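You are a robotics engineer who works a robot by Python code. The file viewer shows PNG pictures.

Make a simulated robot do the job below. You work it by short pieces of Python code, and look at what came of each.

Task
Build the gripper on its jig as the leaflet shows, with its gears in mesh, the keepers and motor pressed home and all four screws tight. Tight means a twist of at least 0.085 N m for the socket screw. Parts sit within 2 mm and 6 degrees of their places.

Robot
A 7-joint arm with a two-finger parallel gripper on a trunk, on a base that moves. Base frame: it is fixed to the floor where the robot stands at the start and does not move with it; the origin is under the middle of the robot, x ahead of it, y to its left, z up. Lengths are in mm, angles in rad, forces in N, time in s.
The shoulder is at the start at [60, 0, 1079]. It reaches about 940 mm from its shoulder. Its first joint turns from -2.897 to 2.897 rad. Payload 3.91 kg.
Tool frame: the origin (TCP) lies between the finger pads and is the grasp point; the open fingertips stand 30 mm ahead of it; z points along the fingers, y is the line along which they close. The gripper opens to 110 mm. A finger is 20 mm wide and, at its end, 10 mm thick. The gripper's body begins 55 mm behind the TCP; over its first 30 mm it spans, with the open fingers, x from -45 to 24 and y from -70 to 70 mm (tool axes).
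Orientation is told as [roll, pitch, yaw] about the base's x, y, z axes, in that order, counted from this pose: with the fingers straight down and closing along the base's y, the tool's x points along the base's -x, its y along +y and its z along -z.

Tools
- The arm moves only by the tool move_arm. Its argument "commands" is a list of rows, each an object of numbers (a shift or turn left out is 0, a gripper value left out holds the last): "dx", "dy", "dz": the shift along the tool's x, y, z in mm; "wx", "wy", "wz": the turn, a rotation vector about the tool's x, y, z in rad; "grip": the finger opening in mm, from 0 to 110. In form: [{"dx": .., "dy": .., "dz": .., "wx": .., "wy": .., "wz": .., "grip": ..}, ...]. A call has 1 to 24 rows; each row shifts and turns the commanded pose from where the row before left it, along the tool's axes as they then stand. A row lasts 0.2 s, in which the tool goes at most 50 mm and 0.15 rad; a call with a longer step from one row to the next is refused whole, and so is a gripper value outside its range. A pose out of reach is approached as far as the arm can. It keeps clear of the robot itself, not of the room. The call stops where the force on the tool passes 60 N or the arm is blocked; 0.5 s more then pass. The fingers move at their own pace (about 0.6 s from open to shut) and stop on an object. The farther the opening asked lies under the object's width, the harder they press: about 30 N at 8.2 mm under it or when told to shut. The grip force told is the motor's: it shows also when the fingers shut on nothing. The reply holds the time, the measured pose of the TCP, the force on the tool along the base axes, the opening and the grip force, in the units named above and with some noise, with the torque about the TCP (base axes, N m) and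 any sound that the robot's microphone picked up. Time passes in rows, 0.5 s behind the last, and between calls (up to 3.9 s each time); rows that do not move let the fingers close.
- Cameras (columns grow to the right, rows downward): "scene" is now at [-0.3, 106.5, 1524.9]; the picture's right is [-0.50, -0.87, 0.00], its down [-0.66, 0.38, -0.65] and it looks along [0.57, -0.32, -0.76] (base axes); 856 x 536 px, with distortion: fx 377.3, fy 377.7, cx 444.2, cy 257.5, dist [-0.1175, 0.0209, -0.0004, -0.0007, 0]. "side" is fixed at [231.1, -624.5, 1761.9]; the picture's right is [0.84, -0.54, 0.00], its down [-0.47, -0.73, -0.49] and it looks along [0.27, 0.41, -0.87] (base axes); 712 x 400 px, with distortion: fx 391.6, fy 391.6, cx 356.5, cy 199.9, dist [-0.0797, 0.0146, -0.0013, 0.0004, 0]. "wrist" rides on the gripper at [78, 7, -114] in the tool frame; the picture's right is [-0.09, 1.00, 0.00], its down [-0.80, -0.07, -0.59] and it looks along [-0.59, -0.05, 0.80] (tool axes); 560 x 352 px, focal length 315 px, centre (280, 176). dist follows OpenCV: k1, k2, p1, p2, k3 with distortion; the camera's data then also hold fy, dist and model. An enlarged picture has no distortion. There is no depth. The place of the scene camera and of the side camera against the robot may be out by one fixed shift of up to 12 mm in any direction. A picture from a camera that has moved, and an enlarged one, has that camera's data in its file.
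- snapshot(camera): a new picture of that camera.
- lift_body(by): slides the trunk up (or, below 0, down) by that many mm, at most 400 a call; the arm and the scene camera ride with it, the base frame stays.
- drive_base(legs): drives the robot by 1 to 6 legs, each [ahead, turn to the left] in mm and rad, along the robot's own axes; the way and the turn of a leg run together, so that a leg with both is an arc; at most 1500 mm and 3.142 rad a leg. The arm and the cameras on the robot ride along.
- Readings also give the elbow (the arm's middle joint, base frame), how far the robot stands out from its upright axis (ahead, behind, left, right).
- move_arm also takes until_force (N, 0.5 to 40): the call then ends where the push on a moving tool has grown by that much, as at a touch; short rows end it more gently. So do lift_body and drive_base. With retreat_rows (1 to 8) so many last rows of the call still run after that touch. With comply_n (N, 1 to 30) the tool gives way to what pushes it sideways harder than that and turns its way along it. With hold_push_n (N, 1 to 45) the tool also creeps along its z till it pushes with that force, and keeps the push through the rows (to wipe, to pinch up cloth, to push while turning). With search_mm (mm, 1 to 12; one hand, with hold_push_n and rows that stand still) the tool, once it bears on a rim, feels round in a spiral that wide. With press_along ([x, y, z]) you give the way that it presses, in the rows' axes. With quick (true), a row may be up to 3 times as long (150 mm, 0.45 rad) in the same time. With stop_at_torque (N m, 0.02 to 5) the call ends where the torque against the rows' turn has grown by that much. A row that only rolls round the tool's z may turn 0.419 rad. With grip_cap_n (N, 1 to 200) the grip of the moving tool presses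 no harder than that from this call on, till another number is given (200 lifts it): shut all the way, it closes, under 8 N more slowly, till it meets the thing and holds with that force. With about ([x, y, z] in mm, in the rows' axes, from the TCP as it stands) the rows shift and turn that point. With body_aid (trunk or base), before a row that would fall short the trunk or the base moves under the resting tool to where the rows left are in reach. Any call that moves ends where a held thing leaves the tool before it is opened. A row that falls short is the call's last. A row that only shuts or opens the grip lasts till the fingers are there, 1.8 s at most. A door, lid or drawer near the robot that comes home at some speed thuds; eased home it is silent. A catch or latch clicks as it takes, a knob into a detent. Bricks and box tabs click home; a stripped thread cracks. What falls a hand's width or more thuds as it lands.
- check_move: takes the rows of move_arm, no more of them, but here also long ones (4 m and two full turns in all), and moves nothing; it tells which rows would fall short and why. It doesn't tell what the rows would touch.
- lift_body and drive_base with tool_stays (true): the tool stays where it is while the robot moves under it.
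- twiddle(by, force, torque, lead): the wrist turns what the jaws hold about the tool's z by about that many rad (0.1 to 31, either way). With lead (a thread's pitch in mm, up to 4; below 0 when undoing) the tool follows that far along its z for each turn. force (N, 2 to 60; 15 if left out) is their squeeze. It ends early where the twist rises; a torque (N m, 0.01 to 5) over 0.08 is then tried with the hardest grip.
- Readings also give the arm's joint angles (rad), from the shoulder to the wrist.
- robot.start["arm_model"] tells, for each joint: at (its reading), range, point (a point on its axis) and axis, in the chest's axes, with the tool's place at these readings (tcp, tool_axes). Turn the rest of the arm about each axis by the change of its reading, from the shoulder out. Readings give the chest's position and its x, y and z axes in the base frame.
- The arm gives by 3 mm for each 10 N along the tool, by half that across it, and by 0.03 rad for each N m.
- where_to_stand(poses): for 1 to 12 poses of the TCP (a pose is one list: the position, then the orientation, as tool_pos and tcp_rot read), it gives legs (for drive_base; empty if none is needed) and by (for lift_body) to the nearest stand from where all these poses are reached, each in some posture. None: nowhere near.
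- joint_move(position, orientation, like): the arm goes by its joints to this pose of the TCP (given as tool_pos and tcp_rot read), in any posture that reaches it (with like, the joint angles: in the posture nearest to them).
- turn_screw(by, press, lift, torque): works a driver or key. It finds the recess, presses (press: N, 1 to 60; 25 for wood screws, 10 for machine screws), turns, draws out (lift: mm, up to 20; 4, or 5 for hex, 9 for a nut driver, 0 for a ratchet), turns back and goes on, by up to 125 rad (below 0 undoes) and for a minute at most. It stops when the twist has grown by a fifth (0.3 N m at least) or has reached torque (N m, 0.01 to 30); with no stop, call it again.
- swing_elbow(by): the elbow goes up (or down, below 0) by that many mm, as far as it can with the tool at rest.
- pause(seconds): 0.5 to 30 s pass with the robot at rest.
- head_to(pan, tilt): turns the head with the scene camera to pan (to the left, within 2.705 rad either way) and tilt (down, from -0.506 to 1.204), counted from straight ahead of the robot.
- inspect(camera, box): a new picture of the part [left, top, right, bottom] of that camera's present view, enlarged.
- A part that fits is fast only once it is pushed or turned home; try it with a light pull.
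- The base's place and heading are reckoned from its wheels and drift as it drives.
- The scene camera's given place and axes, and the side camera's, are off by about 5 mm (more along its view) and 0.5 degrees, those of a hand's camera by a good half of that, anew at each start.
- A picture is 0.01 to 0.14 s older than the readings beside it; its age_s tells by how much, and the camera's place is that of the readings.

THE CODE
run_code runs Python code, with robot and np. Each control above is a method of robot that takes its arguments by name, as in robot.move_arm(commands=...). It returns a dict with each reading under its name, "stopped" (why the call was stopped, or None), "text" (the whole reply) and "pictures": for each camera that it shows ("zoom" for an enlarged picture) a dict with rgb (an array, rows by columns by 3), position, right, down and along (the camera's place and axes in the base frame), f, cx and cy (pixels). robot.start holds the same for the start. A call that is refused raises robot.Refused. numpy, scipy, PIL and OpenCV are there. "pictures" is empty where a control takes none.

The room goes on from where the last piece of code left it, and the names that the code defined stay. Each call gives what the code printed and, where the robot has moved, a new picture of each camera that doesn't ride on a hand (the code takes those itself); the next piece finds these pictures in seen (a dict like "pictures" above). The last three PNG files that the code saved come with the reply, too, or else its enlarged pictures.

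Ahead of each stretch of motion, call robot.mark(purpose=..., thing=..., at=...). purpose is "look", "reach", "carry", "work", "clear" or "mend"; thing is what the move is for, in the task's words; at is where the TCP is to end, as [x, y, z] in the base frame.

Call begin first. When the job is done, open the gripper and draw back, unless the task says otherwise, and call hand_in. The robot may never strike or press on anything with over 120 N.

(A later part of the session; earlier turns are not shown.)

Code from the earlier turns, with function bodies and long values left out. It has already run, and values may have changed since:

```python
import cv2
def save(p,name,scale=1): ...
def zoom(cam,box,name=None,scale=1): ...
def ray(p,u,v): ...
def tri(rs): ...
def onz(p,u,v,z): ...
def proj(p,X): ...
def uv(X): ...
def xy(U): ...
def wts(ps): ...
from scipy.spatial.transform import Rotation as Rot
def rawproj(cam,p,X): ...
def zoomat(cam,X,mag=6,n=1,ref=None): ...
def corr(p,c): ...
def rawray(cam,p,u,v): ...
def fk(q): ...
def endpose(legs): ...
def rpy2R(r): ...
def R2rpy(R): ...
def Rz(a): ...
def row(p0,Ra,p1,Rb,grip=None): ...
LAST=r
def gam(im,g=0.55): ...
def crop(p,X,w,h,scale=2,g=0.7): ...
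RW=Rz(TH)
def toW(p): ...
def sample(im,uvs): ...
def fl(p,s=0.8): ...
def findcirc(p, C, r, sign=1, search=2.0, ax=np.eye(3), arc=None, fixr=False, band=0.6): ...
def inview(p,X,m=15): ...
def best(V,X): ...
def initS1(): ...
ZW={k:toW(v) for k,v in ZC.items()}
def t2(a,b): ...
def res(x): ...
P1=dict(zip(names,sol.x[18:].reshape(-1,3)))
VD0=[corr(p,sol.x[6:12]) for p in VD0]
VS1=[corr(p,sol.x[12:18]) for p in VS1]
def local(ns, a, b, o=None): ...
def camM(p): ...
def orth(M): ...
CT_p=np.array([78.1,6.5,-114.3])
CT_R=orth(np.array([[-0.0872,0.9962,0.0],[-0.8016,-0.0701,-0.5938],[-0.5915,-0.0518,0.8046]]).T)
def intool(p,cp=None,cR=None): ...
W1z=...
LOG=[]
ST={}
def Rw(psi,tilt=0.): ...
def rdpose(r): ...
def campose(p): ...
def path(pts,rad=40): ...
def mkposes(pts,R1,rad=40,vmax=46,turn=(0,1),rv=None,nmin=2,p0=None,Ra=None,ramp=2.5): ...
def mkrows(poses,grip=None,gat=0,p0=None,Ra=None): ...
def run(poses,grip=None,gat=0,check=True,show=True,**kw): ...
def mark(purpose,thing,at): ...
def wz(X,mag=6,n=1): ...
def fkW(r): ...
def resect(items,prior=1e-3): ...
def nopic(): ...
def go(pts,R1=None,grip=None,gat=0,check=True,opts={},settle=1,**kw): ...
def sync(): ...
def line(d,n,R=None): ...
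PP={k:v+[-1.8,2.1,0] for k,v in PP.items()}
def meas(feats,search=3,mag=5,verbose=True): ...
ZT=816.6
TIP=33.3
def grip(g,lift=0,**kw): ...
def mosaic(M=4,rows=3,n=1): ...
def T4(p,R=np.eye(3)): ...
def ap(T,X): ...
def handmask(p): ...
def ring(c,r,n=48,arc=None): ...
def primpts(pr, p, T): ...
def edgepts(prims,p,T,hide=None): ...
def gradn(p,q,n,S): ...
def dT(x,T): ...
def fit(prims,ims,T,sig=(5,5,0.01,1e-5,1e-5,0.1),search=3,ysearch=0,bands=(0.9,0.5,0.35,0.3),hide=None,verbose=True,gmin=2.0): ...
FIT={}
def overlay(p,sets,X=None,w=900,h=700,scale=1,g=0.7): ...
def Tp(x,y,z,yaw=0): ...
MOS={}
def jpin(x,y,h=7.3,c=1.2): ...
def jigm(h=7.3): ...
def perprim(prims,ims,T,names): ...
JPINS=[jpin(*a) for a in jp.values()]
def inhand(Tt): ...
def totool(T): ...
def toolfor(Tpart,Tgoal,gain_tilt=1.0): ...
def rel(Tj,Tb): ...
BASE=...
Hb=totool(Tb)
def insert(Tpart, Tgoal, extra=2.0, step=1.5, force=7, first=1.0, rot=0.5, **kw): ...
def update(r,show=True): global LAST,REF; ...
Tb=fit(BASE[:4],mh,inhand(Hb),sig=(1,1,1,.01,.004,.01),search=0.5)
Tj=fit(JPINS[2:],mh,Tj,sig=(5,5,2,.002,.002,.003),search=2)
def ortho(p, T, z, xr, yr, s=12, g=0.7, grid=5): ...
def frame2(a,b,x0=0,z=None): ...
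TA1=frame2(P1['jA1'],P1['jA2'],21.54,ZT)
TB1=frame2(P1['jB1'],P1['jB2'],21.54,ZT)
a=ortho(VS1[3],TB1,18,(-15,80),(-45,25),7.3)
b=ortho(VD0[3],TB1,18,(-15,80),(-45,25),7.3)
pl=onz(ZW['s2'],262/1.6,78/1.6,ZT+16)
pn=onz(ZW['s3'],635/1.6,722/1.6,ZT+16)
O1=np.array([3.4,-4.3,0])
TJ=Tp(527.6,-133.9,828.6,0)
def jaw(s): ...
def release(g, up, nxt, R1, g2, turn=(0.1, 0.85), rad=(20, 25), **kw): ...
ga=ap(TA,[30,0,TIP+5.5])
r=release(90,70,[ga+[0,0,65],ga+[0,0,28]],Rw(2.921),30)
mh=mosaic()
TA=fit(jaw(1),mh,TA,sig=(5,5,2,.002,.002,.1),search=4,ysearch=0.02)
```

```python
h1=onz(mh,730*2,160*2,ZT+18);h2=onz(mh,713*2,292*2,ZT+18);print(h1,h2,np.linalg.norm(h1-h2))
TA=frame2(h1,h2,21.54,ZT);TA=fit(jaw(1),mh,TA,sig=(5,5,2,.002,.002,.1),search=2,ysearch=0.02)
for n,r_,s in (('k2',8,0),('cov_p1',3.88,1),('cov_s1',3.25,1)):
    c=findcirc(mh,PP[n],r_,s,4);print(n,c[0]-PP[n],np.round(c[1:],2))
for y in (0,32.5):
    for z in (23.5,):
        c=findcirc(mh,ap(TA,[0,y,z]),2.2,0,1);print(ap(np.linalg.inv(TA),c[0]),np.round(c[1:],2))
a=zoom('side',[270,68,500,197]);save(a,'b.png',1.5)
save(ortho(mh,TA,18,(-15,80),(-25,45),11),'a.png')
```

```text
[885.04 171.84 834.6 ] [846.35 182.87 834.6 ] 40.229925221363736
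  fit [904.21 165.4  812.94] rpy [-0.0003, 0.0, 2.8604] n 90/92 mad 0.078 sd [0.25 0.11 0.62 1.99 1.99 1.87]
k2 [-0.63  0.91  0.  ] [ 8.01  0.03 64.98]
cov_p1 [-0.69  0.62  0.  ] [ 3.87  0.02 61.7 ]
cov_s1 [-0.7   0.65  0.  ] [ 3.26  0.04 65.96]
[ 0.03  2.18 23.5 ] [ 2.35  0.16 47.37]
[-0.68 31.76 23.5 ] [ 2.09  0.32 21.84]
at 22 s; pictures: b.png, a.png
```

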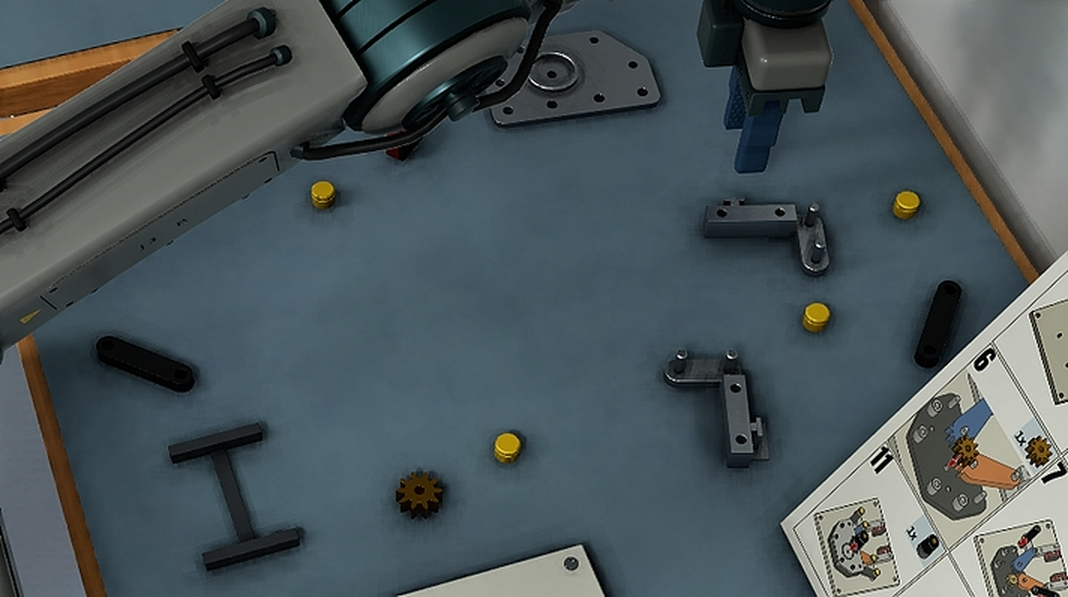

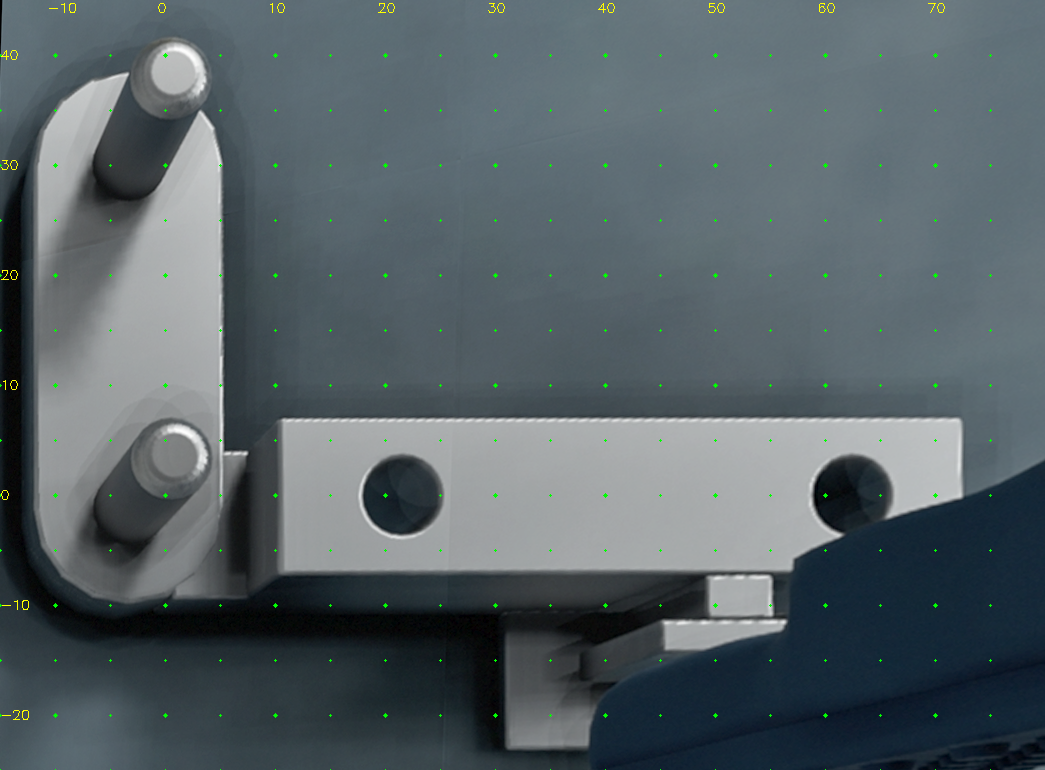

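```python
TA=fit(jaw(1),mh,frame2(h1,h2,21.54,ZT),sig=(5,5,0.2,.002,.002,.1),search=1,ysearch=0.01)
def yaw(T): return np.arctan2(T[1,0],T[0,0])
def gpose(T,X,psi,tilt=0):
    # TCP so that the middle of the fingertips' line lies at point X of the part
    R=Rw(psi,tilt);return ap(T,X)-R@[-0.8,0,TIP],R
p,R=gpose(TA,[29,0,5.5],yaw(TA));sync()
mark('mend','left jaw',p)
r=go([p+[0,0,27],p],R,rad=10,turn=(0,0.6),vmax=25)
mh=mosaic();TA=fit(jaw(1),mh,TA,sig=(5,5,0.5,.002,.002,.1),search=2,ysearch=0.02);print(totool(TA))
save(overlay(mh,[(jaw(1),TA)],None,1120,528,0.5),'a.png')
```

```text
fit [905.48 165.91 816.57] rpy [-0.0003, 0.0001, 2.8555] n 90/90 mad 0.103 sd [0.09 0.08 0.19 2.   1.97 2.09]
t23.1 p=[877.29 173.59 855.59] rpy=[-0.0, 0.005, 2.856] F=[ 0.1 -0.3  0.8] T=[ 0.04  0.01 -0.03] open 30.1 gf 0 | err [-1.1 -0.3  0.2] [-1. -5.  0.]
  fit [903.41 166.82 816.54] rpy [-0.0003, 0.0001, 2.8192] n 6/145 mad 0.004 sd [0.3  0.27 0.49 2.   2.   6.07]
[[-1.   -0.04  0.01 26.75]
 [-0.04  1.   -0.   -0.86]
 [-0.01 -0.   -1.   39.19]
 [ 0.    0.    0.    1.  ]]
at 23 s; pictures: scene, side, a.png
```

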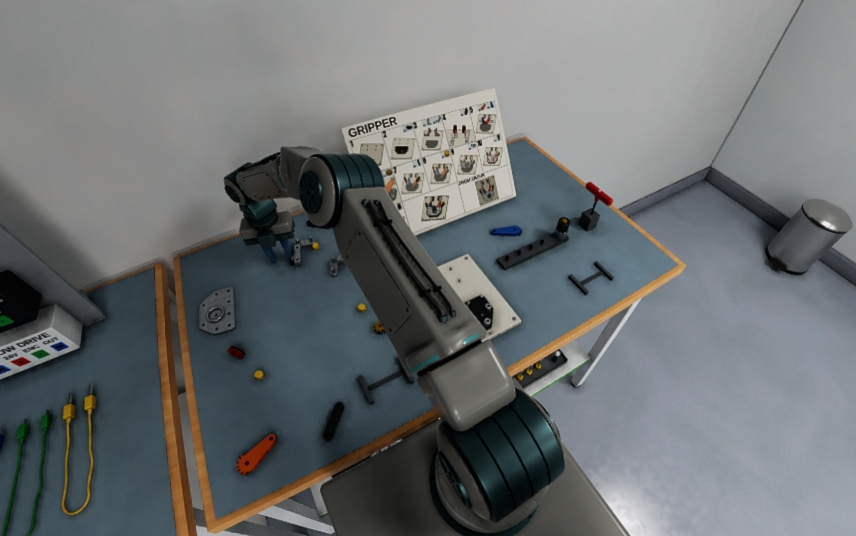

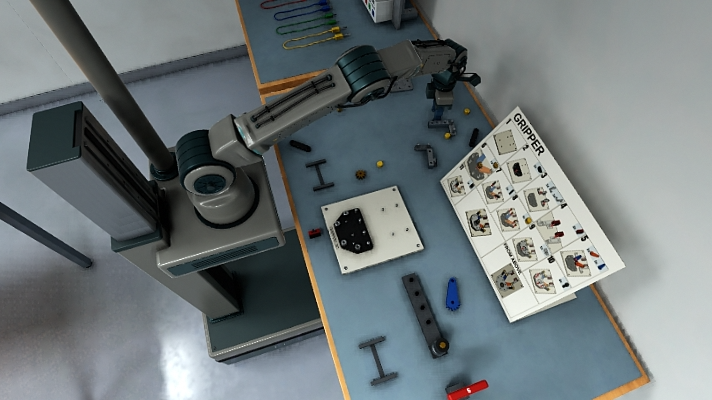

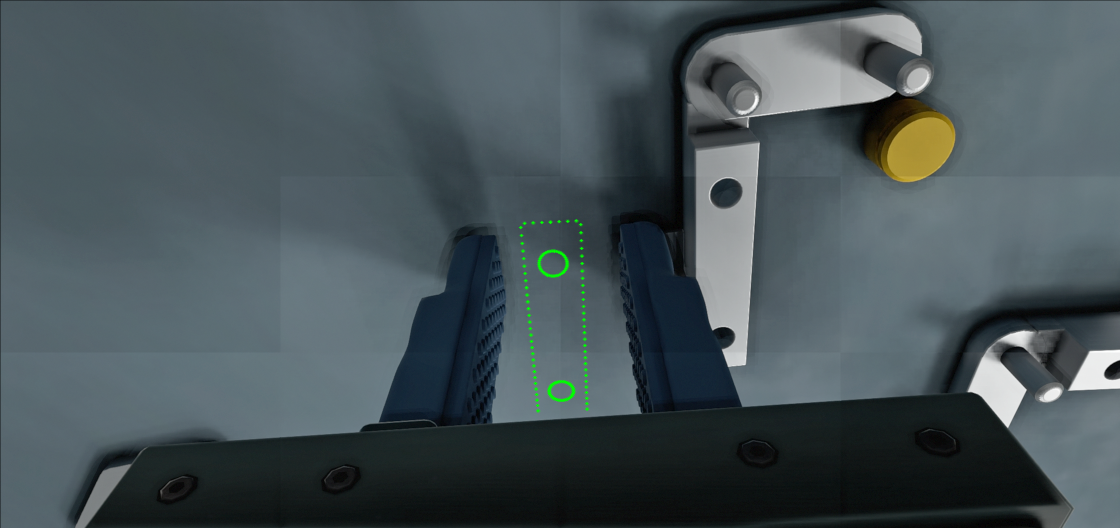

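```python
ps=mkposes([p+[0,0,27],p],R,rad=10,turn=(0,0.6),vmax=25,p0=LOG[-2]['p'],Ra=LOG[-2]['R'])
for q,S in ps: print(q,R2rpy(S))
print(mkrows(ps,p0=LOG[-2]['p'],Ra=LOG[-2]['R']))
h1=onz(mh,726*2,192*2,ZT+18);h2=onz(mh,722*2,337*2,ZT+18);print(h1,h2,np.linalg.norm(h1-h2))
TA=fit(jaw(1),mh,frame2(h1,h2,21.54,ZT),sig=(5,5,0.2,.002,.002,.1),search=2,ysearch=0.03)
c=findcirc(mh,PP['k2'],8,0,8);print('k2',c[0]-PP['k2'],np.round(c[1:],2),ap(np.linalg.inv(TA),c[0]))
print(totool(TA),LAST['text'])
a=zoom('side',[380,75,499,142]);save(a,'b.png',1.5)
a=zoom('scene',[215,200,358,289]);save(a,'a.png',1.3)
```

```text
[878.79 213.54 882.85] [-0.   -0.    2.91]
[878.65 197.56 882.66] [-0.   -0.    2.88]
[878.45 175.98 877.62] [0.   0.   2.86]
[878.43 173.87 861.94] [0.   0.   2.86]
[878.43 173.87 855.36] [0.   0.   2.86]
[{'dx': 1.4074690039601816, 'dy': 6.426481379554346, 'dz': 0.06058886725589886, 'wx': -0.0003544888251121092, 'wy': 0.0006658742275633215, 'wz': 0.009791800961774772}, {'dx': 3.570694149711209, 'dy': 15.572898604548056, 'dz': 0.15499778974605366, 'wx': -0.0008609014324151183, 'wy': 0.0016171231240823434, 'wz': 0.023780088050024305}, {'dx': 5.330956184523991, 'dy': 20.921064495201815, 'dz': 5.006579173813157, 'wx': -0.0010026969624599823, 'wy': 0.00188347281510771, 'wz': 0.027696808434734797}, {'dx': 0.5778283916946539, 'dy': 2.0336504830277087, 'dz': 15.676140076729212, 'wx': 0.0, 'wy': 0.0, 'wz': 0.0}, {'dx': -4.516410886920153e-17, 'dy': -4.567443054003654e-16, 'dz': 6.579080705516958, 'wx': 0.0, 'wy': 0.0, 'wz': 0.0}]
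[885.51 130.66 834.6 ] [846.7  140.36 834.6 ] 40.00718077595023
  fit [905.97 125.65 816.56] rpy [-0.0001, 0.0001, 2.8909] n 60/81 mad 0.042 sd [0.1  0.09 0.19 1.99 1.98 2.33]
k2 [-1.06  1.53  0.  ] [ 8.    0.02 47.86] [18.68 44.41 11.09]
[[-1.    0.04  0.01 40.82]
 [ 0.04  1.   -0.   37.93]
 [-0.01 -0.   -1.   39.23]
 [ 0.    0.    0.    1.  ]] t: 23.1
tool_pos: [892.2, -50.8, 856.3]
tcp_rot: [-0.001, 0.006, 2.603]
ft_force: [0.0, -0.3, 0.8]
ft_torque: [0.04, 0.0, -0.03]
opening: 30.1
grasp_force: 0.0
joint angles: [-0.017, 1.171, 0.482, 0.99, -0.506, 1.079, -2.372]
elbow: [570.7, -107.3, 1194.5]
joints allow a turn about the tool's z of: [5.934, -0.698]
trunk travel left (down, up): [-524.0, 86.0]
robot x, y, heading: [155.8, -29.8, -0.238]
stands out: [820.0, 250.0, 258.0, 258.0]
chest position: [155.9, -29.3, 1078.8]
chest axes: [[0.971, -0.239, -0.0001], [0.239, 0.971, -0.0002], [0.0002, 0.0001, 1.0]]
head pan, tilt: [-0.518, 0.86]
at 23 s; pictures: b.png, a.png
```

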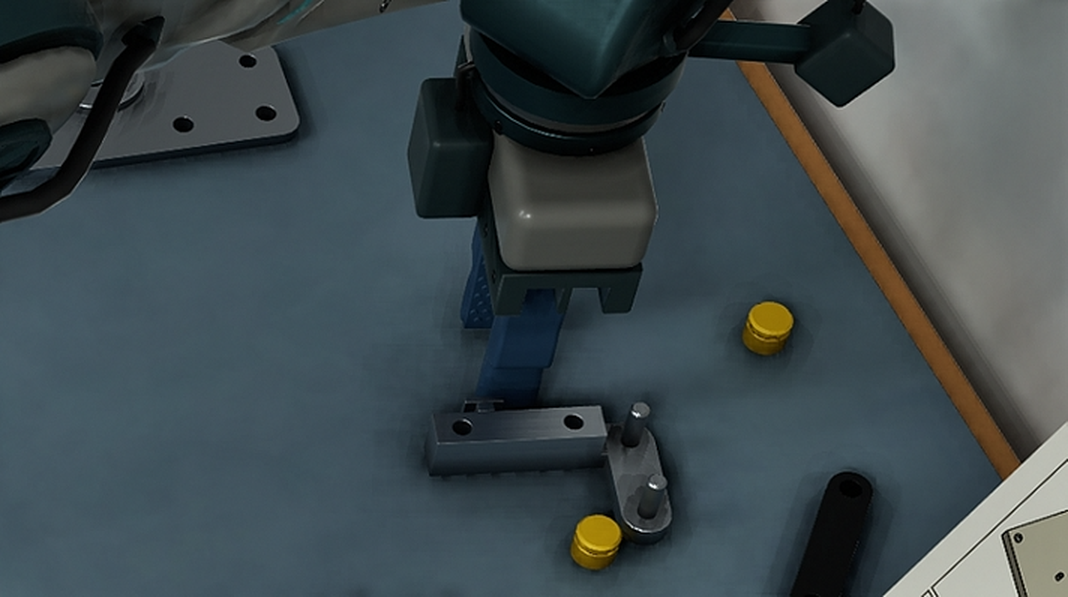

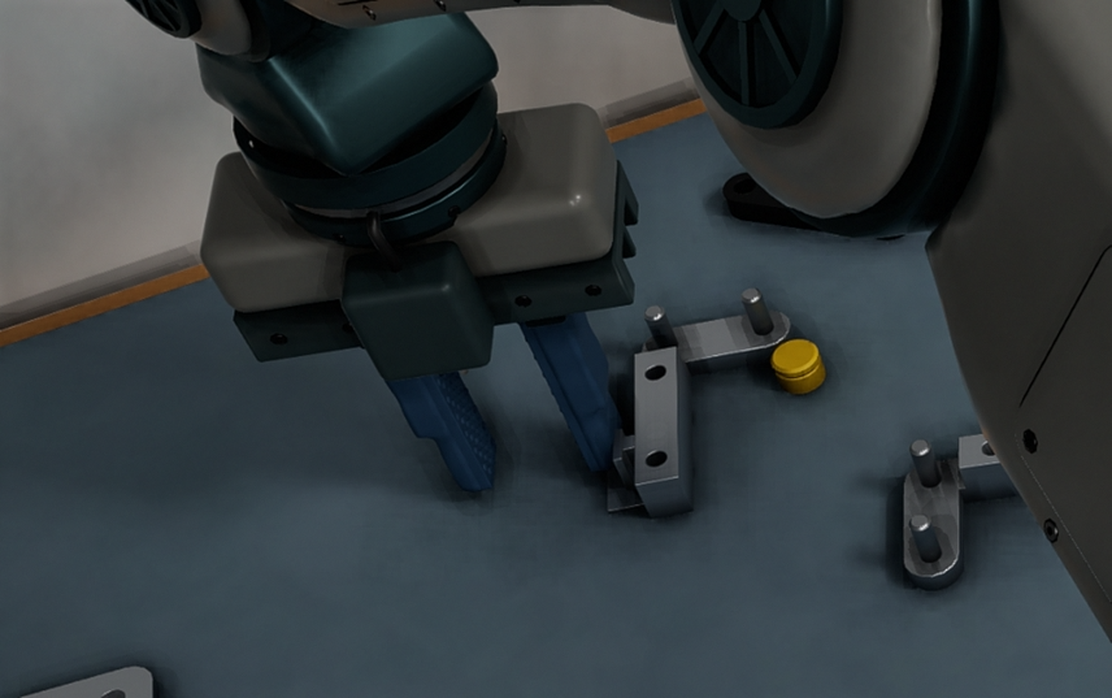

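```python
p,R=gpose(TA,[29,0,5.5],yaw(TA));sync()
mark('mend','left jaw',p)
r=go([ST['cp']+[0.5,2,38],p+[0,0,38],p+[0,0,26]],R,rad=[7,5],turn=(0.3,0.8),vmax=22)
def quick(sets=[],name='a.png',s=1.5):
    p=toW(REF);p['open']=LAST['opening'];save(overlay(p,sets,None,int(560*s),int(352*s),s)[:int(235*s)],name)
quick([(jaw(1),TA)])
```

```text
t25.0 p=[878.99 132.97 880.98] rpy=[0.002, -0.001, 2.891] F=[-0.6 -0.2  0.3] T=[-0.01 -0.01 -0.03] open 30.1 gf 0 | err [ 0.3  0.3 -0.4] [-2.  2. -0.]
at 25 s; pictures: scene, side, a.png
```

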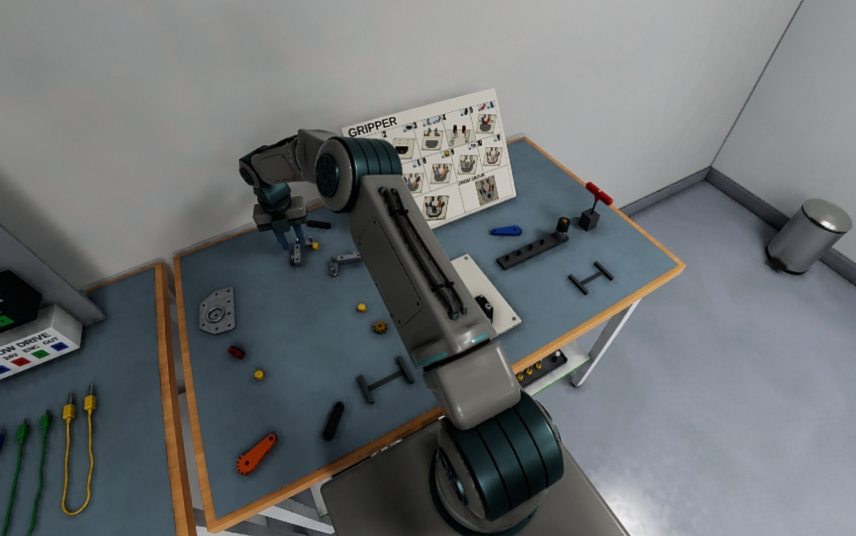

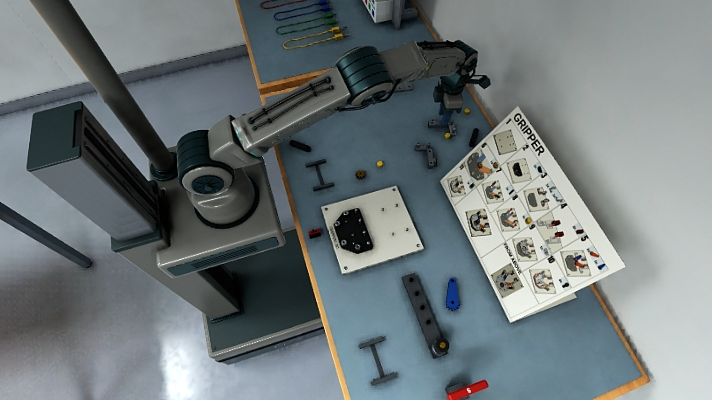

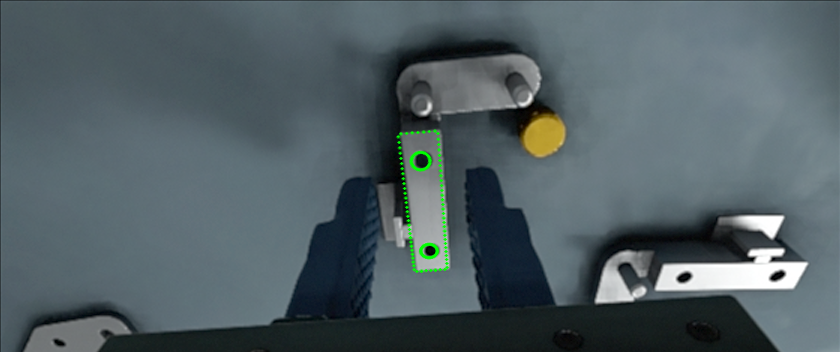

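```python
ZL=(5,5,0.3,.002,.002,.1)
def good(fr=0.5,mad=0.13):
    n=len(FIT['e']);N=sum(d[6] for d in FIT['D']);ok=n>fr*N and np.median(abs(FIT['e']))<mad
    if not ok: quick();raise RuntimeError('fit is poor %d/%d'%(n,N))
mh=mosaic();TA=fit(jaw(1),mh,TA,sig=ZL,search=2,ysearch=0.02);good()
p,R=gpose(TA,[29,0,5.5],yaw(TA));sync()
r=go([p],R,vmax=15)
mh=mosaic();TA=fit(jaw(1),mh,TA,sig=ZL,search=2,ysearch=0.02);good();print(totool(TA)[:3,3])
r=grip(2);assert 11<r['opening']<16
mh=mosaic();TA=fit(jaw(1),mh,TA,sig=(5,5,0.5,.006,.01,.1),search=2,ysearch=0.02);good();H=totool(TA);print(H)
def toolpose(Tgoal,H): T=Tgoal@np.linalg.inv(H);return T[:3,3],T[:3,:3]
JX=50.66
p,R=toolpose(TJ@Tp(JX,38,0),H)
mark('carry','left jaw',p)
r=go([ST['cp']+[0,0,55],p+[0,0,45],p+[0,0,12]],R,rad=[20,15],turn=(0.06,0.88),rv=[0,0,R2rpy(R)[2]-R2rpy(ST['cR'])[2]])
print(r['joint angles'])
mh=mosaic();TA=fit(jaw(1),mh,inhand(H),sig=(1,1,0.5,.006,.01,.02),search=1);good()
quick([(jaw(1),TA),(BASE,TJ),(JPINS[2:],TJ)],s=2)
```

```text
fit [906.04 124.68 816.59] rpy [-0.0001, -0.0003, 2.8915] n 154/154 mad 0.060 sd [0.11 0.07 0.22 1.98 1.69 1.23]
t26.0 p=[878.3  131.48 858.18] rpy=[0.002, 0.0, 2.888] F=[-1.1  0.1 -1. ] T=[ 0.02 -0.03 -0.02] open 30.1 gf 0 | err [-0.4 -0.2  2.8] [-2.  0. -4.]
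  fit [905.71 124.25 816.73] rpy [-0.0001, -0.0016, 2.8884] n 153/154 mad 0.073 sd [0.13 0.08 0.22 1.98 1.69 1.35]
[28.35  0.04 41.45]
t26.6 p=[878.35 131.4  858.16] rpy=[0.002, 0.0, 2.888] F=[ 0.3 -0.5  1. ] T=[ 0.01 -0.02 -0.01] open 13.6 gf 30 | err [-0.4 -0.3  2.8] [-2.  0. -4.]
   >> ['mean force: [-0.14, 0.08, 0.3]']
  fit [905.69 124.69 817.1 ] rpy [0.0014, -0.0097, 2.8944] n 106/106 mad 0.094 sd [0.24 0.15 0.44 5.86 4.27 1.63]
[[-1.    0.01  0.01 28.13]
 [ 0.01  1.    0.   -0.44]
 [-0.01  0.   -1.   41.07]
 [ 0.    0.    0.    1.  ]]
t31.9 p=[606.09 -96.26 895.74] rpy=[0.007, 0.012, -0.003] F=[-0.3  0.2 -0.7] T=[ 0.01 -0.03  0.01] open 13.6 gf 30 | err [-0.7 -0.6  1.7] [6. 2. 4.]
t32.4 p=[603.91 -98.28 881.84] rpy=[0.006, 0.015, -0.003] F=[ 0.  -0.1 -0.7] T=[ 0.01 -0.03 -0.01] open 13.6 gf 30 | err [-2.9 -2.6  0.4] [5. 5. 4.]
[0.162, 0.532, -0.147, 2.178, 0.173, 0.457, -0.429]
  fit [575.14 -98.27 841.2 ] rpy [0.0053, 0.0105, -0.0021] n 104/106 mad 0.043 sd [0.24 0.12 0.43 5.81 3.63 1.35]
at 32 s; pictures: scene, side, a.png
```

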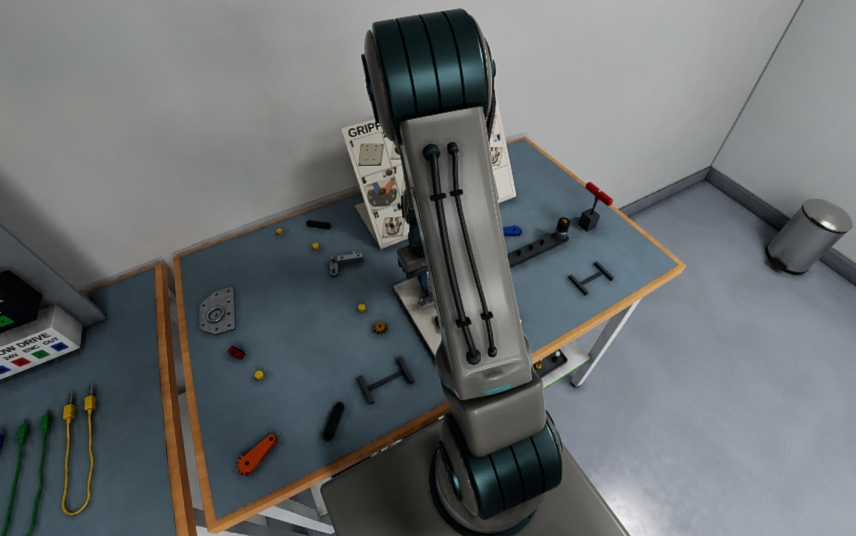

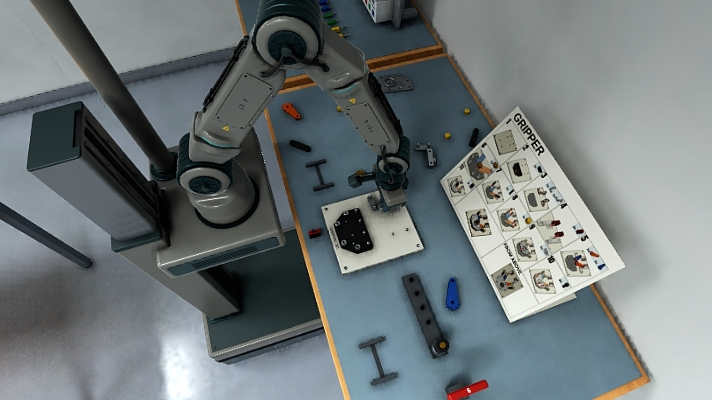

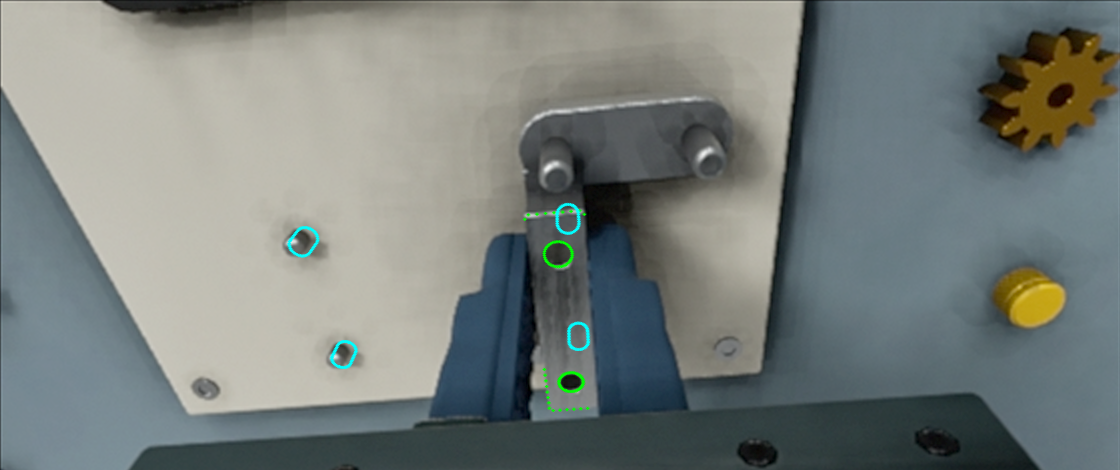

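```python
def jigedge(e=99.6,z=-0.4):
    x0,x1=25-10-e,25+10+e
    return [('poly',[(x1,-e+3,z),(x1,e-3,z)],4,-1),('poly',[(x1-3,e,z),(x0+3,e,z)],4,-1),('poly',[(x0,e-3,z),(x0,-e+3,z)],4,-1),('poly',[(x0+3,-e,z),(x1-3,-e,z)],4,-1)]
JS=(5,5,0.6,.002,.002,.003)
Tj=fit(JPINS[4:],mh,TJ,sig=JS,search=3)
def offs(prims,p,T,b=1.5):
    out=[]
    for pr in prims:
        X,q,n,S,I=edgepts([pr],p,T)
        if len(X)<5: out.append(None);continue
        px=np.linalg.norm(ap(T,X)-p['position'],axis=1).mean()/p['f'];t=np.linspace(-b/px,b/px,61);g=gradn(p,q[None]+t[:,None,None]*n[None],n[None],S[None]);d=t[np.argmax(g,0)]*px
        out.append((round(float(np.median(d)),2),len(X),round(float(np.median(g.max(0))))))
    return out
print(offs(jigedge(),mh,Tj))
Tj2=fit(JPINS[4:]+jigedge(),mh,Tj,sig=JS,search=1);print(offs(jigedge(),mh,Tj2));perprim(JPINS[4:],mh,Tj2,'56')
m0=MOS['base_h'];T0=fit(JPINS[2:]+jigedge(),m0,Tp(528.15,-133.41,828.7),sig=JS,search=1);print(offs(jigedge(),m0,T0));perprim(JPINS[2:],m0,T0,'3456')
for n,r_,s in (('gear',3.2,1),('k3',8,0)):
    X=ap(Tj2,ap(np.linalg.inv(Tp(525.6,-130.88,828.6,0.0005)),P1[n]));c=findcirc(mh,X,r_,s,2);print(n,c[0]-X,np.round(c[1:],2))
save(overlay(mh,[(jaw(1),TA),(JPINS[4:]+jigedge(),Tj2)],None,1400,660,0.625),'a.png')
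```

```text
fit [ 527.56 -135.54  829.1 ] rpy [-0.0001, -0.0009, -0.0009] n 95/96 mad 0.030 sd [0.13 0.23 0.35 1.98 1.69 1.54]
[(-0.05, 25, 98), (-0.1, 27, 101), None, (-0.15, 26, 119)]
  fit [ 527.6  -135.7   828.84] rpy [0.0006, -0.002, 0.0001] n 169/174 mad 0.022 sd [0.05 0.07 0.09 0.75 0.88 0.66]
[(-0.05, 25, 98), (0.0, 27, 101), None, (0.0, 26, 121)]
    5 [ 0. -0.] 47;    6 [ 0.05 -0.04] 48;
  fit [ 528.36 -133.38  829.25] rpy [0.0027, -0.0011, 0.0001] n 162/165 mad 0.031 sd [0.05 0.05 0.08 0.96 0.95 0.51]
[(0.0, 20, 81), None, (0.0, 14, 142), None]
    3 none;    4 [0.13 0.13] 46;    5 [-0.   -0.01] 47;    6 [-0.01 -0.02] 35;
gear [ 0.08 -0.53  0.  ] [ 3.22  0.05 35.06]
k3 [-0.04 -0.63  0.  ] [ 7.98  0.05 54.8 ]
at 32 s; pictures: a.png
```

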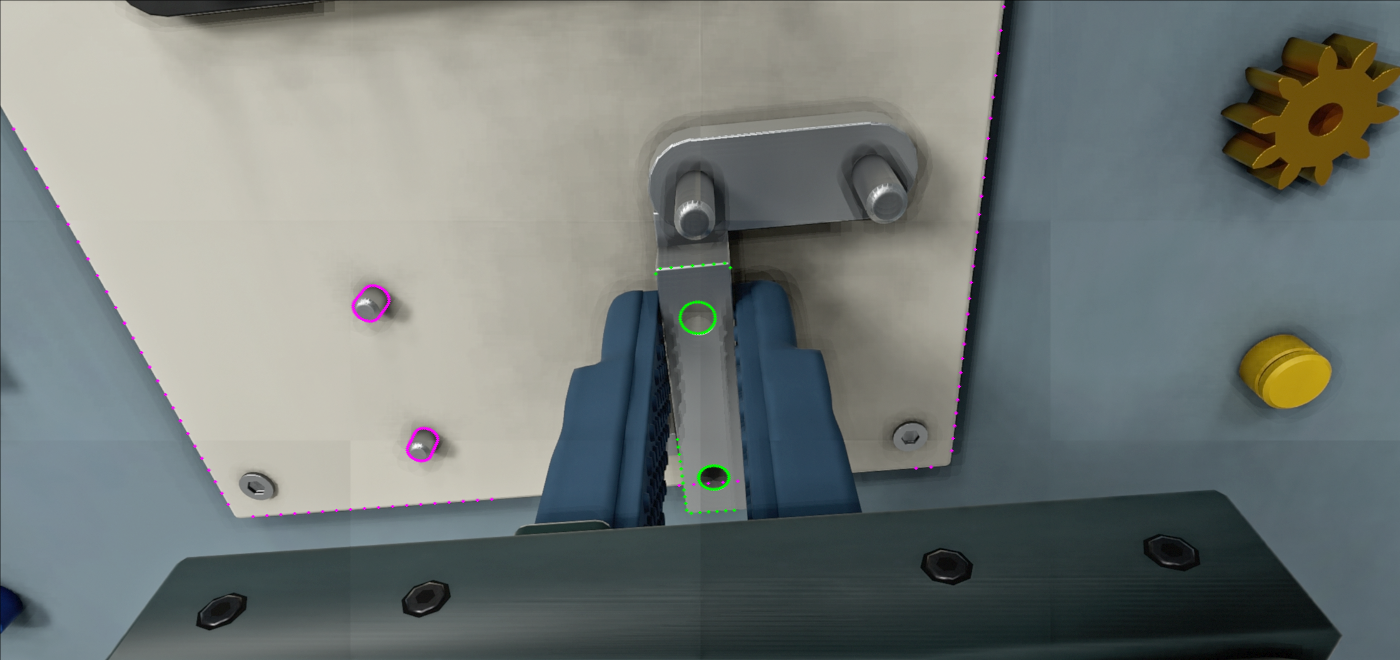

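```python
CUR={}
def look(part,H,ref,sigp=(1,1,0.5,.006,.01,.02),search=1,rs=3,hide=None):
    mh=CUR['m']=mosaic()
    Tq=fit(part,mh,inhand(H),sig=sigp,search=search,verbose=False);a='%d/%d %.2f'%(len(FIT['e']),sum(d[6] for d in FIT['D']),np.median(abs(FIT['e'])));good(0.45,0.15)
    Tj=fit(ref,mh,TJ,sig=JS,search=rs,verbose=False,hide=hide(mh,Tq) if hide else None);b='%d/%d %.2f'%(len(FIT['e']),sum(d[6] for d in FIT['D']),np.median(abs(FIT['e'])));good(0.45,0.15)
    print('  part',a,'slip',totool(Tq)[:3,3]-H[:3,3],'| jig',b,Tj[:3,3],Rot.from_matrix(Tj[:3,:3]).as_euler('xyz')*1e3);CUR.update(Tq=Tq,Tj=Tj,part=part,ref=ref);return Tq,Tj
def latres(D,pts): return max(np.linalg.norm((ap(D,x)-x)[:2]) for x in np.array(pts,float))
def align(part,H,ref,G,pts,hlow,first=None,tol=0.75,nmax=3,**kw):
    for i in range(nmax):
        Tq,Tj=first if (first and i==0) else look(part,H,ref,**kw)
        D=rel(Tj@G,Tq);e=latres(D,pts)
        if e<tol and D[2,3]<hlow+4 or i==nmax-1: break
        sync();p,R=toolfor(Tq,Tj@G@Tp(0,0,min(hlow,D[2,3]) if D[2,3]>hlow-1 else hlow))
        if i>0:
            w=Rot.from_matrix(R@ST['R'].T).as_rotvec()*[0,0,1];Rd=Rot.from_rotvec(w).as_matrix();R=Rd@ST['R']
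            c=np.mean(pts,0);p=ap(Tj@G@Tp(0,0,min(hlow,D[2,3])),c)+Rd@(ST['p']-ap(Tq,c))
        go([p],R,vmax=10,nmin=2,check=False)
    print('  rest %.2f'%e);return Tq,Tj,e
def show(s=0.5,name='a.png',ov=True):
    save(overlay(CUR['m'],[(CUR['part'],CUR['Tq']),(CUR['ref'],CUR['Tj'])] if ov else [],None,int(2240*s),int(1056*s),s),name)
ref=JPINS[4:]+jigedge();G=Tp(JX,38,0);hp=[(21.54,0,0),(61.54,0,0)]
Tq,Tj,e=align(jaw(1),H,ref,G,hp,9.3,first=(TA,Tj2))
assert e<1.0
r=insert(Tq,Tj@G)
Tq,Tj=look(jaw(1),H,ref);rel(Tj@G,Tq);nopic()
```

```text
rel [-3.1  -0.57 12.24] rot mrad [ 4.69 12.48 -2.16]
t33.2 p=[610.09 -95.09 879.16] rpy=[-0.001, 0.001, -0.002] F=[ 0.3 -0.5 -1.5] T=[-0.03  0.    0.02] open 13.6 gf 30 | err [ 3.6  2.4 -0.1] [-2. -1. -1.]
  part 106/106 0.04 slip [ 0.06  0.11 -0.04] | jig 168/171 0.02 [ 529.95 -134.82  828.51] [ 0.99 -2.11  0.59]
  rel [1.31 1.4  9.49] rot mrad [-2.63 -1.26 -1.47]
t34.0 p=[607.77 -96.94 878.57] rpy=[0.001, 0.0, -0.001] F=[ 0.6  0.5 -0.4] T=[ 0.01 -0.02  0.  ] open 13.6 gf 30 | err [-1.  -0.5 -0.3] [ 2. -0. -1.]
  part 106/106 0.04 slip [ 0.07  0.12 -0.04] | jig 168/173 0.02 [ 528.82 -134.24  828.59] [ 1.79 -2.83  1.52]
  rel [ 0.15 -1.03  8.74] rot mrad [-1.72 -1.11 -1.95]
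  rest 1.16
Traceback (most recent call last):
  File "code46", line 24, in <module>
    assert e<1.0
           ^^^^^
AssertionError
at 34 s; pictures: scene, side, 415_zoom.png, 416_zoom.png, 417_zoom.png
```

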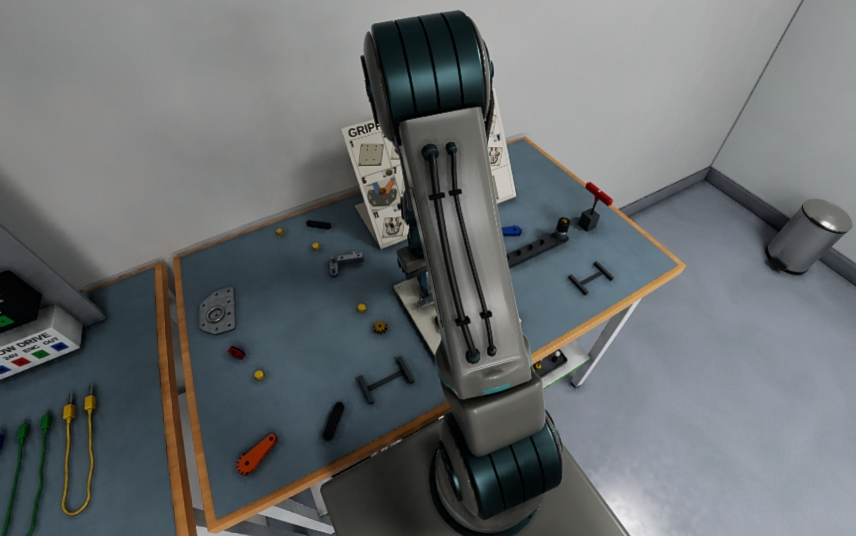

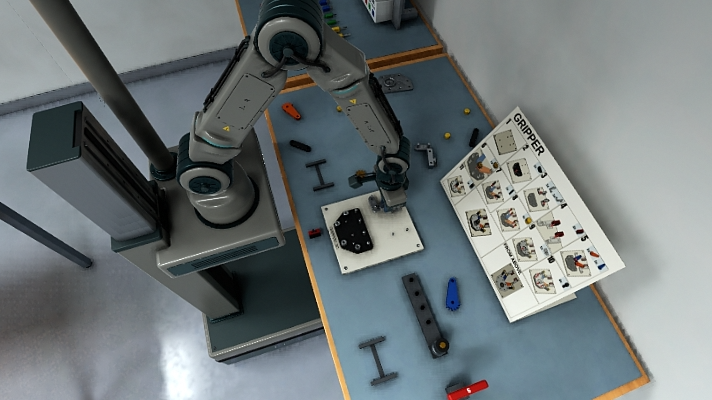

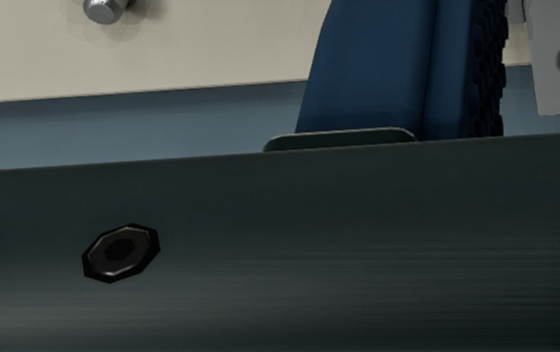

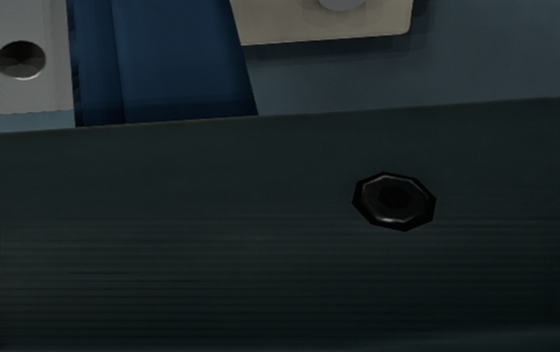

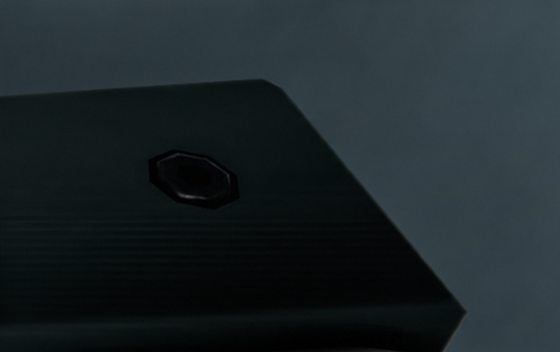

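```python
TJm=Tp(528.5,-134.4,828.6,0)
tj={-3:Tj2,-2:T4([529.95,-134.82,828.51],Rot.from_euler('xyz',[.99e-3,-2.11e-3,.59e-3]).as_matrix()),-1:Tj}
for i in (-3,-2,-1):
    L=LOG[i];Tt=TJm@np.linalg.inv(tj[i])@T4(L['p'],L['R'])
    print('true',Tt[:3,3],R2rpy(Tt[:3,:3])*1e3,'\n  cam',L['p'],R2rpy(L['R'])*1e3,'\n  read',L['rp'],R2rpy(L['rR'])*1e3,'\n  fk',L['fp'],R2rpy(L['fR'])*1e3,L['q'],'\n  cmd',L['cp'],R2rpy(L['cR'])*1e3)
d=np.array([np.r_[L['p']-L['rp'],L['fp']-L['rp'],Rot.from_matrix(L['R']@L['rR'].T).as_rotvec()*1e3,Rot.from_matrix(L['fR']@L['rR'].T).as_rotvec()*1e3] for L in LOG if 'fp' in L]);print(d.mean(0),d.std(0),len(d))
nopic()
```

```text
true [604.92 -96.96 881.42] [ 5.1  16.53 -3.07] 
  cam [603.91 -98.28 881.84] [ 5.7  14.56 -2.98] 
  read [605.7  -97.76 881.2 ] [ 5.  12.  -2.4] 
  fk [606.09 -97.86 882.29] [ 5.72 13.94 -4.24] [0.162, 0.532, -0.147, 2.178, 0.173, 0.457, -0.429] 
  cmd [606.81 -95.67 881.39] [ 0.44  9.99 -6.65]
true [608.77 -94.66 879.04] [-1.95  2.74 -2.44] 
  cam [610.09 -95.09 879.16] [-0.96  0.64 -1.85] 
  read [609.07 -94.41 878.8 ] [-1.   1.  -0.4] 
  fk [610.59 -94.64 879.72] [-0.81  1.6   0.6 ] [0.152, 0.539, -0.145, 2.176, 0.173, 0.438, -0.422] 
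  cmd [606.51 -97.45 879.26] [ 1.01  2.07 -0.85]
true [607.65 -97.14 878.29] [-1.25  3.16 -3.  ] 
  cam [607.77 -96.94 878.57] [ 0.55  0.34 -1.47] 
  read [607.54 -96.87 879.7 ] [-1.   1.  -0.4] 
  fk [609.1  -98.12 879.42] [-1.6   0.68 -2.54] [0.161, 0.539, -0.145, 2.178, 0.173, 0.435, -0.428] 
  cmd [608.78 -96.45 878.92] [-0.96  0.64 -0.37]
[ 0.29 -0.34  0.04  1.14 -0.23  0.22  0.08  0.46 -0.62  0.16  0.55  0.06] [0.95 0.51 0.98 0.5  0.43 0.63 1.01 1.23 0.93 1.   1.12 1.14] 10
at 34 s; pictures: n.png
```

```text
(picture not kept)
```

```python
def insert(Tpart,Tgoal,extra=2.0,step=1.5,force=8,first=1.0,gain=0.55,c=(0,0,0),**kw):
    sync();D=Tgoal@np.linalg.inv(Tpart);w=Rot.from_matrix(D[:3,:3]).as_rotvec()*[0,0,gain]
    Rd=Rot.from_rotvec(w).as_matrix();a=ap(Tpart,c);d=(ap(Tgoal,c)-a)*[gain,gain,1];p=a+d+Rd@(ST['p']-a);R=Rd@ST['R']
    h=ST['p'][2]-p[2];n=int(np.ceil((h-first+extra)/step))
    ps=[(p+[0,0,h-first-(h-first+extra)*i/n],R) for i in range(n+1)]
    r=run(ps,check=False,until_force=force,**kw);print('   goal z %.2f now %.2f'%(p[2],ST['p'][2]));sync();return r
r=insert(Tq,Tj@G,c=(40,0,0))
Tq,Tj=look(jaw(1),H,ref);D=rel(Tj@G,Tq);nopic()
```

```text
t35.9 p=[609.17 -97.15 870.21] rpy=[-0.001, -0.0, -0.001] F=[0.5 0.6 0.2] T=[0.02 0.01 0.02] open 13.7 gf 30 | err [ 1.5 -0.8  2.4] [-1. -0. -1.]
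   goal z 869.79 now 870.21
  part 106/106 0.04 slip [ 0.05  0.14 -0.  ] | jig 163/169 0.02 [ 530.37 -135.28  829.49] [-0.41 -2.88  0.59]
  rel [-0.02 -0.19 -0.48] rot mrad [-0.78 -1.61 -1.08]
at 36 s; pictures: scene, side, n.png
```

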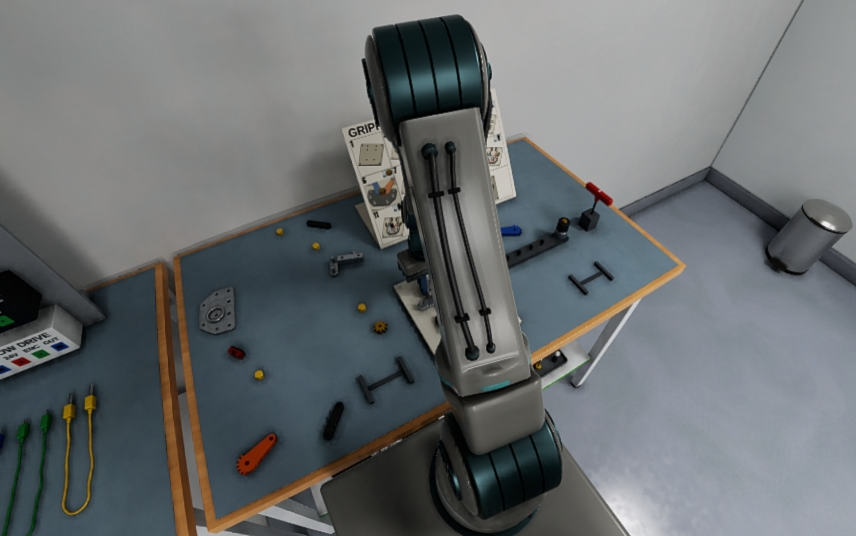

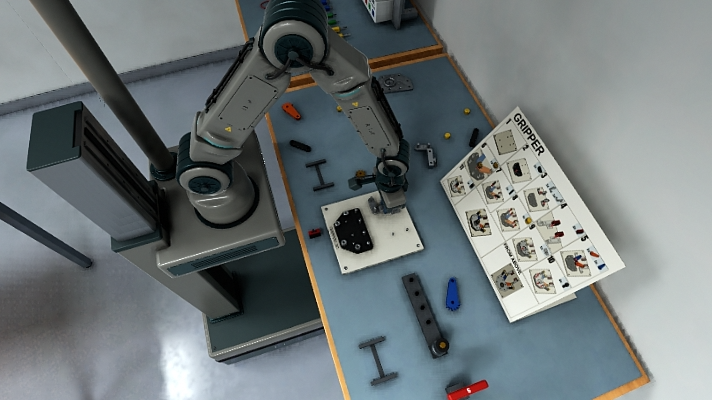

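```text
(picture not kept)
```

```python
_update=update
def update(r,show=True):
    global LAST,REF
    LAST=r;REF=(r.get('pictures') or {}).get('wrist') or robot.snapshot(camera='wrist')['pictures']['wrist']
    a,A=campose(REF);b,B=rdpose(r);c,C=fkW(r);c=c-[1.1,-0.2,0.2]
    ST['p']=0.25*a+0.3*b+0.45*c;ST['R']=orth(A+B+C)
    LOG.append(dict(t=r['t'],p=ST['p'],R=ST['R'],cam=a,rp=b,fp=c,q=r['joint angles'],F=r['ft_force'],cp=ST.get('cp'),cR=ST.get('cR')))
    if show:
        e=R2rpy(ST['R']);print('t%.1f p=%s rpy=%s F=%s T=%s open %.1f gf %.0f | err %s %s'%(r['t'],np.round(ST['p'],1),np.round(e,3).tolist(),np.round(RW@r['ft_force'],1),RW@r['ft_torque'],r['opening'],r['grasp_force'],np.round(ST['p']-ST['cp'],1),np.round(Rot.from_matrix(ST['R']@ST['cR'].T).as_rotvec()*1e3)))
        ex=[l for l in r['text'].split('\n') if l.split(':')[0] not in ('t','tool_pos','tcp_rot','ft_force','ft_torque','opening','grasp_force','joint angles','elbow','trunk travel left (down, up)','robot x, y, heading','stands out','chest position','chest axes','head pan, tilt',"joints allow a turn about the tool's z of",'mean force')]
        if ex: print('   >>',[l[:400].split('; the commanded pose now')[0] for l in ex])
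    return r
_mosaic=mosaic
def fixcam(p):
    p['position']=ST['p']+ST['R']@CT_p;p['right'],p['down'],p['along']=(ST['R']@CT_R).T;return p
def mosaic(M=4,rows=3,n=1):
    p=fixcam(_mosaic(M,rows,n));nopic();return p
def blend(k=0.5):
    ST['cp']=ST['cp']+k*(ST['p']-ST['cp']);ST['cR']=orth(ST['cR']*(1-k)+ST['R']*k)
def hover(g,up,p,R,g2,h,zt=None,**kw):
    zt=max(ST['cp'][2]+up,p[2]+h+25) if zt is None else zt
    w=R2rpy(R)[2]-R2rpy(ST['cR'])[2] if 'dpsi' not in kw else kw.pop('dpsi')
    return release(g,up,[np.r_[p[:2],zt],p+[0,0,h]],R,g2,rv=[0,0,w],**kw)
TJ=Tp(528.6,-134.5,828.6,0)
ST['cp']=ST['p']+[-0.8,0.4,-2.0]
TB=T4(O1)@TB1;p,R=gpose(TB,[29,0,5.5],yaw(TB))
mark('reach','right jaw',p)
r=hover(26,45,p,R,30,26)
mh=mosaic();TB=fit(jaw(-1),mh,TB,sig=ZL,search=4,ysearch=0.02);quick([(jaw(-1),TB)])
```

```text
t40.4 p=[791.9  35.6 879.5] rpy=[-0.002, -0.006, -1.89] F=[-0.5 -0.3 -0.5] T=[0.01 0.01 0.04] open 29.6 gf 0 | err [-3.8  1.1 -1.9] [-5.  4. -0.]
  fit [801.83  60.71 816.34] rpy [0.0001, 0.0006, -1.8901] n 148/154 mad 0.114 sd [0.08 0.13 0.23 1.76 1.97 1.36]
at 40 s; pictures: scene, side, n.png, a.png
```

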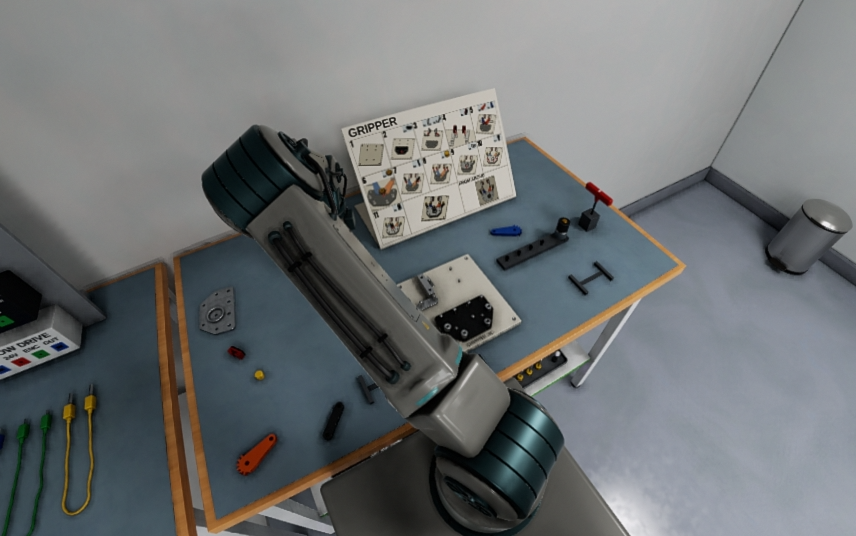

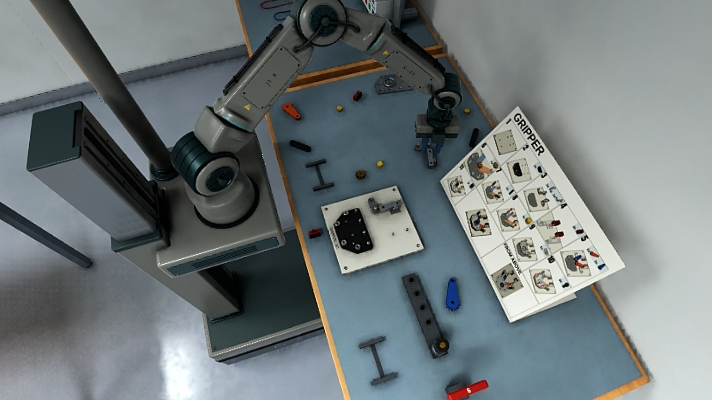

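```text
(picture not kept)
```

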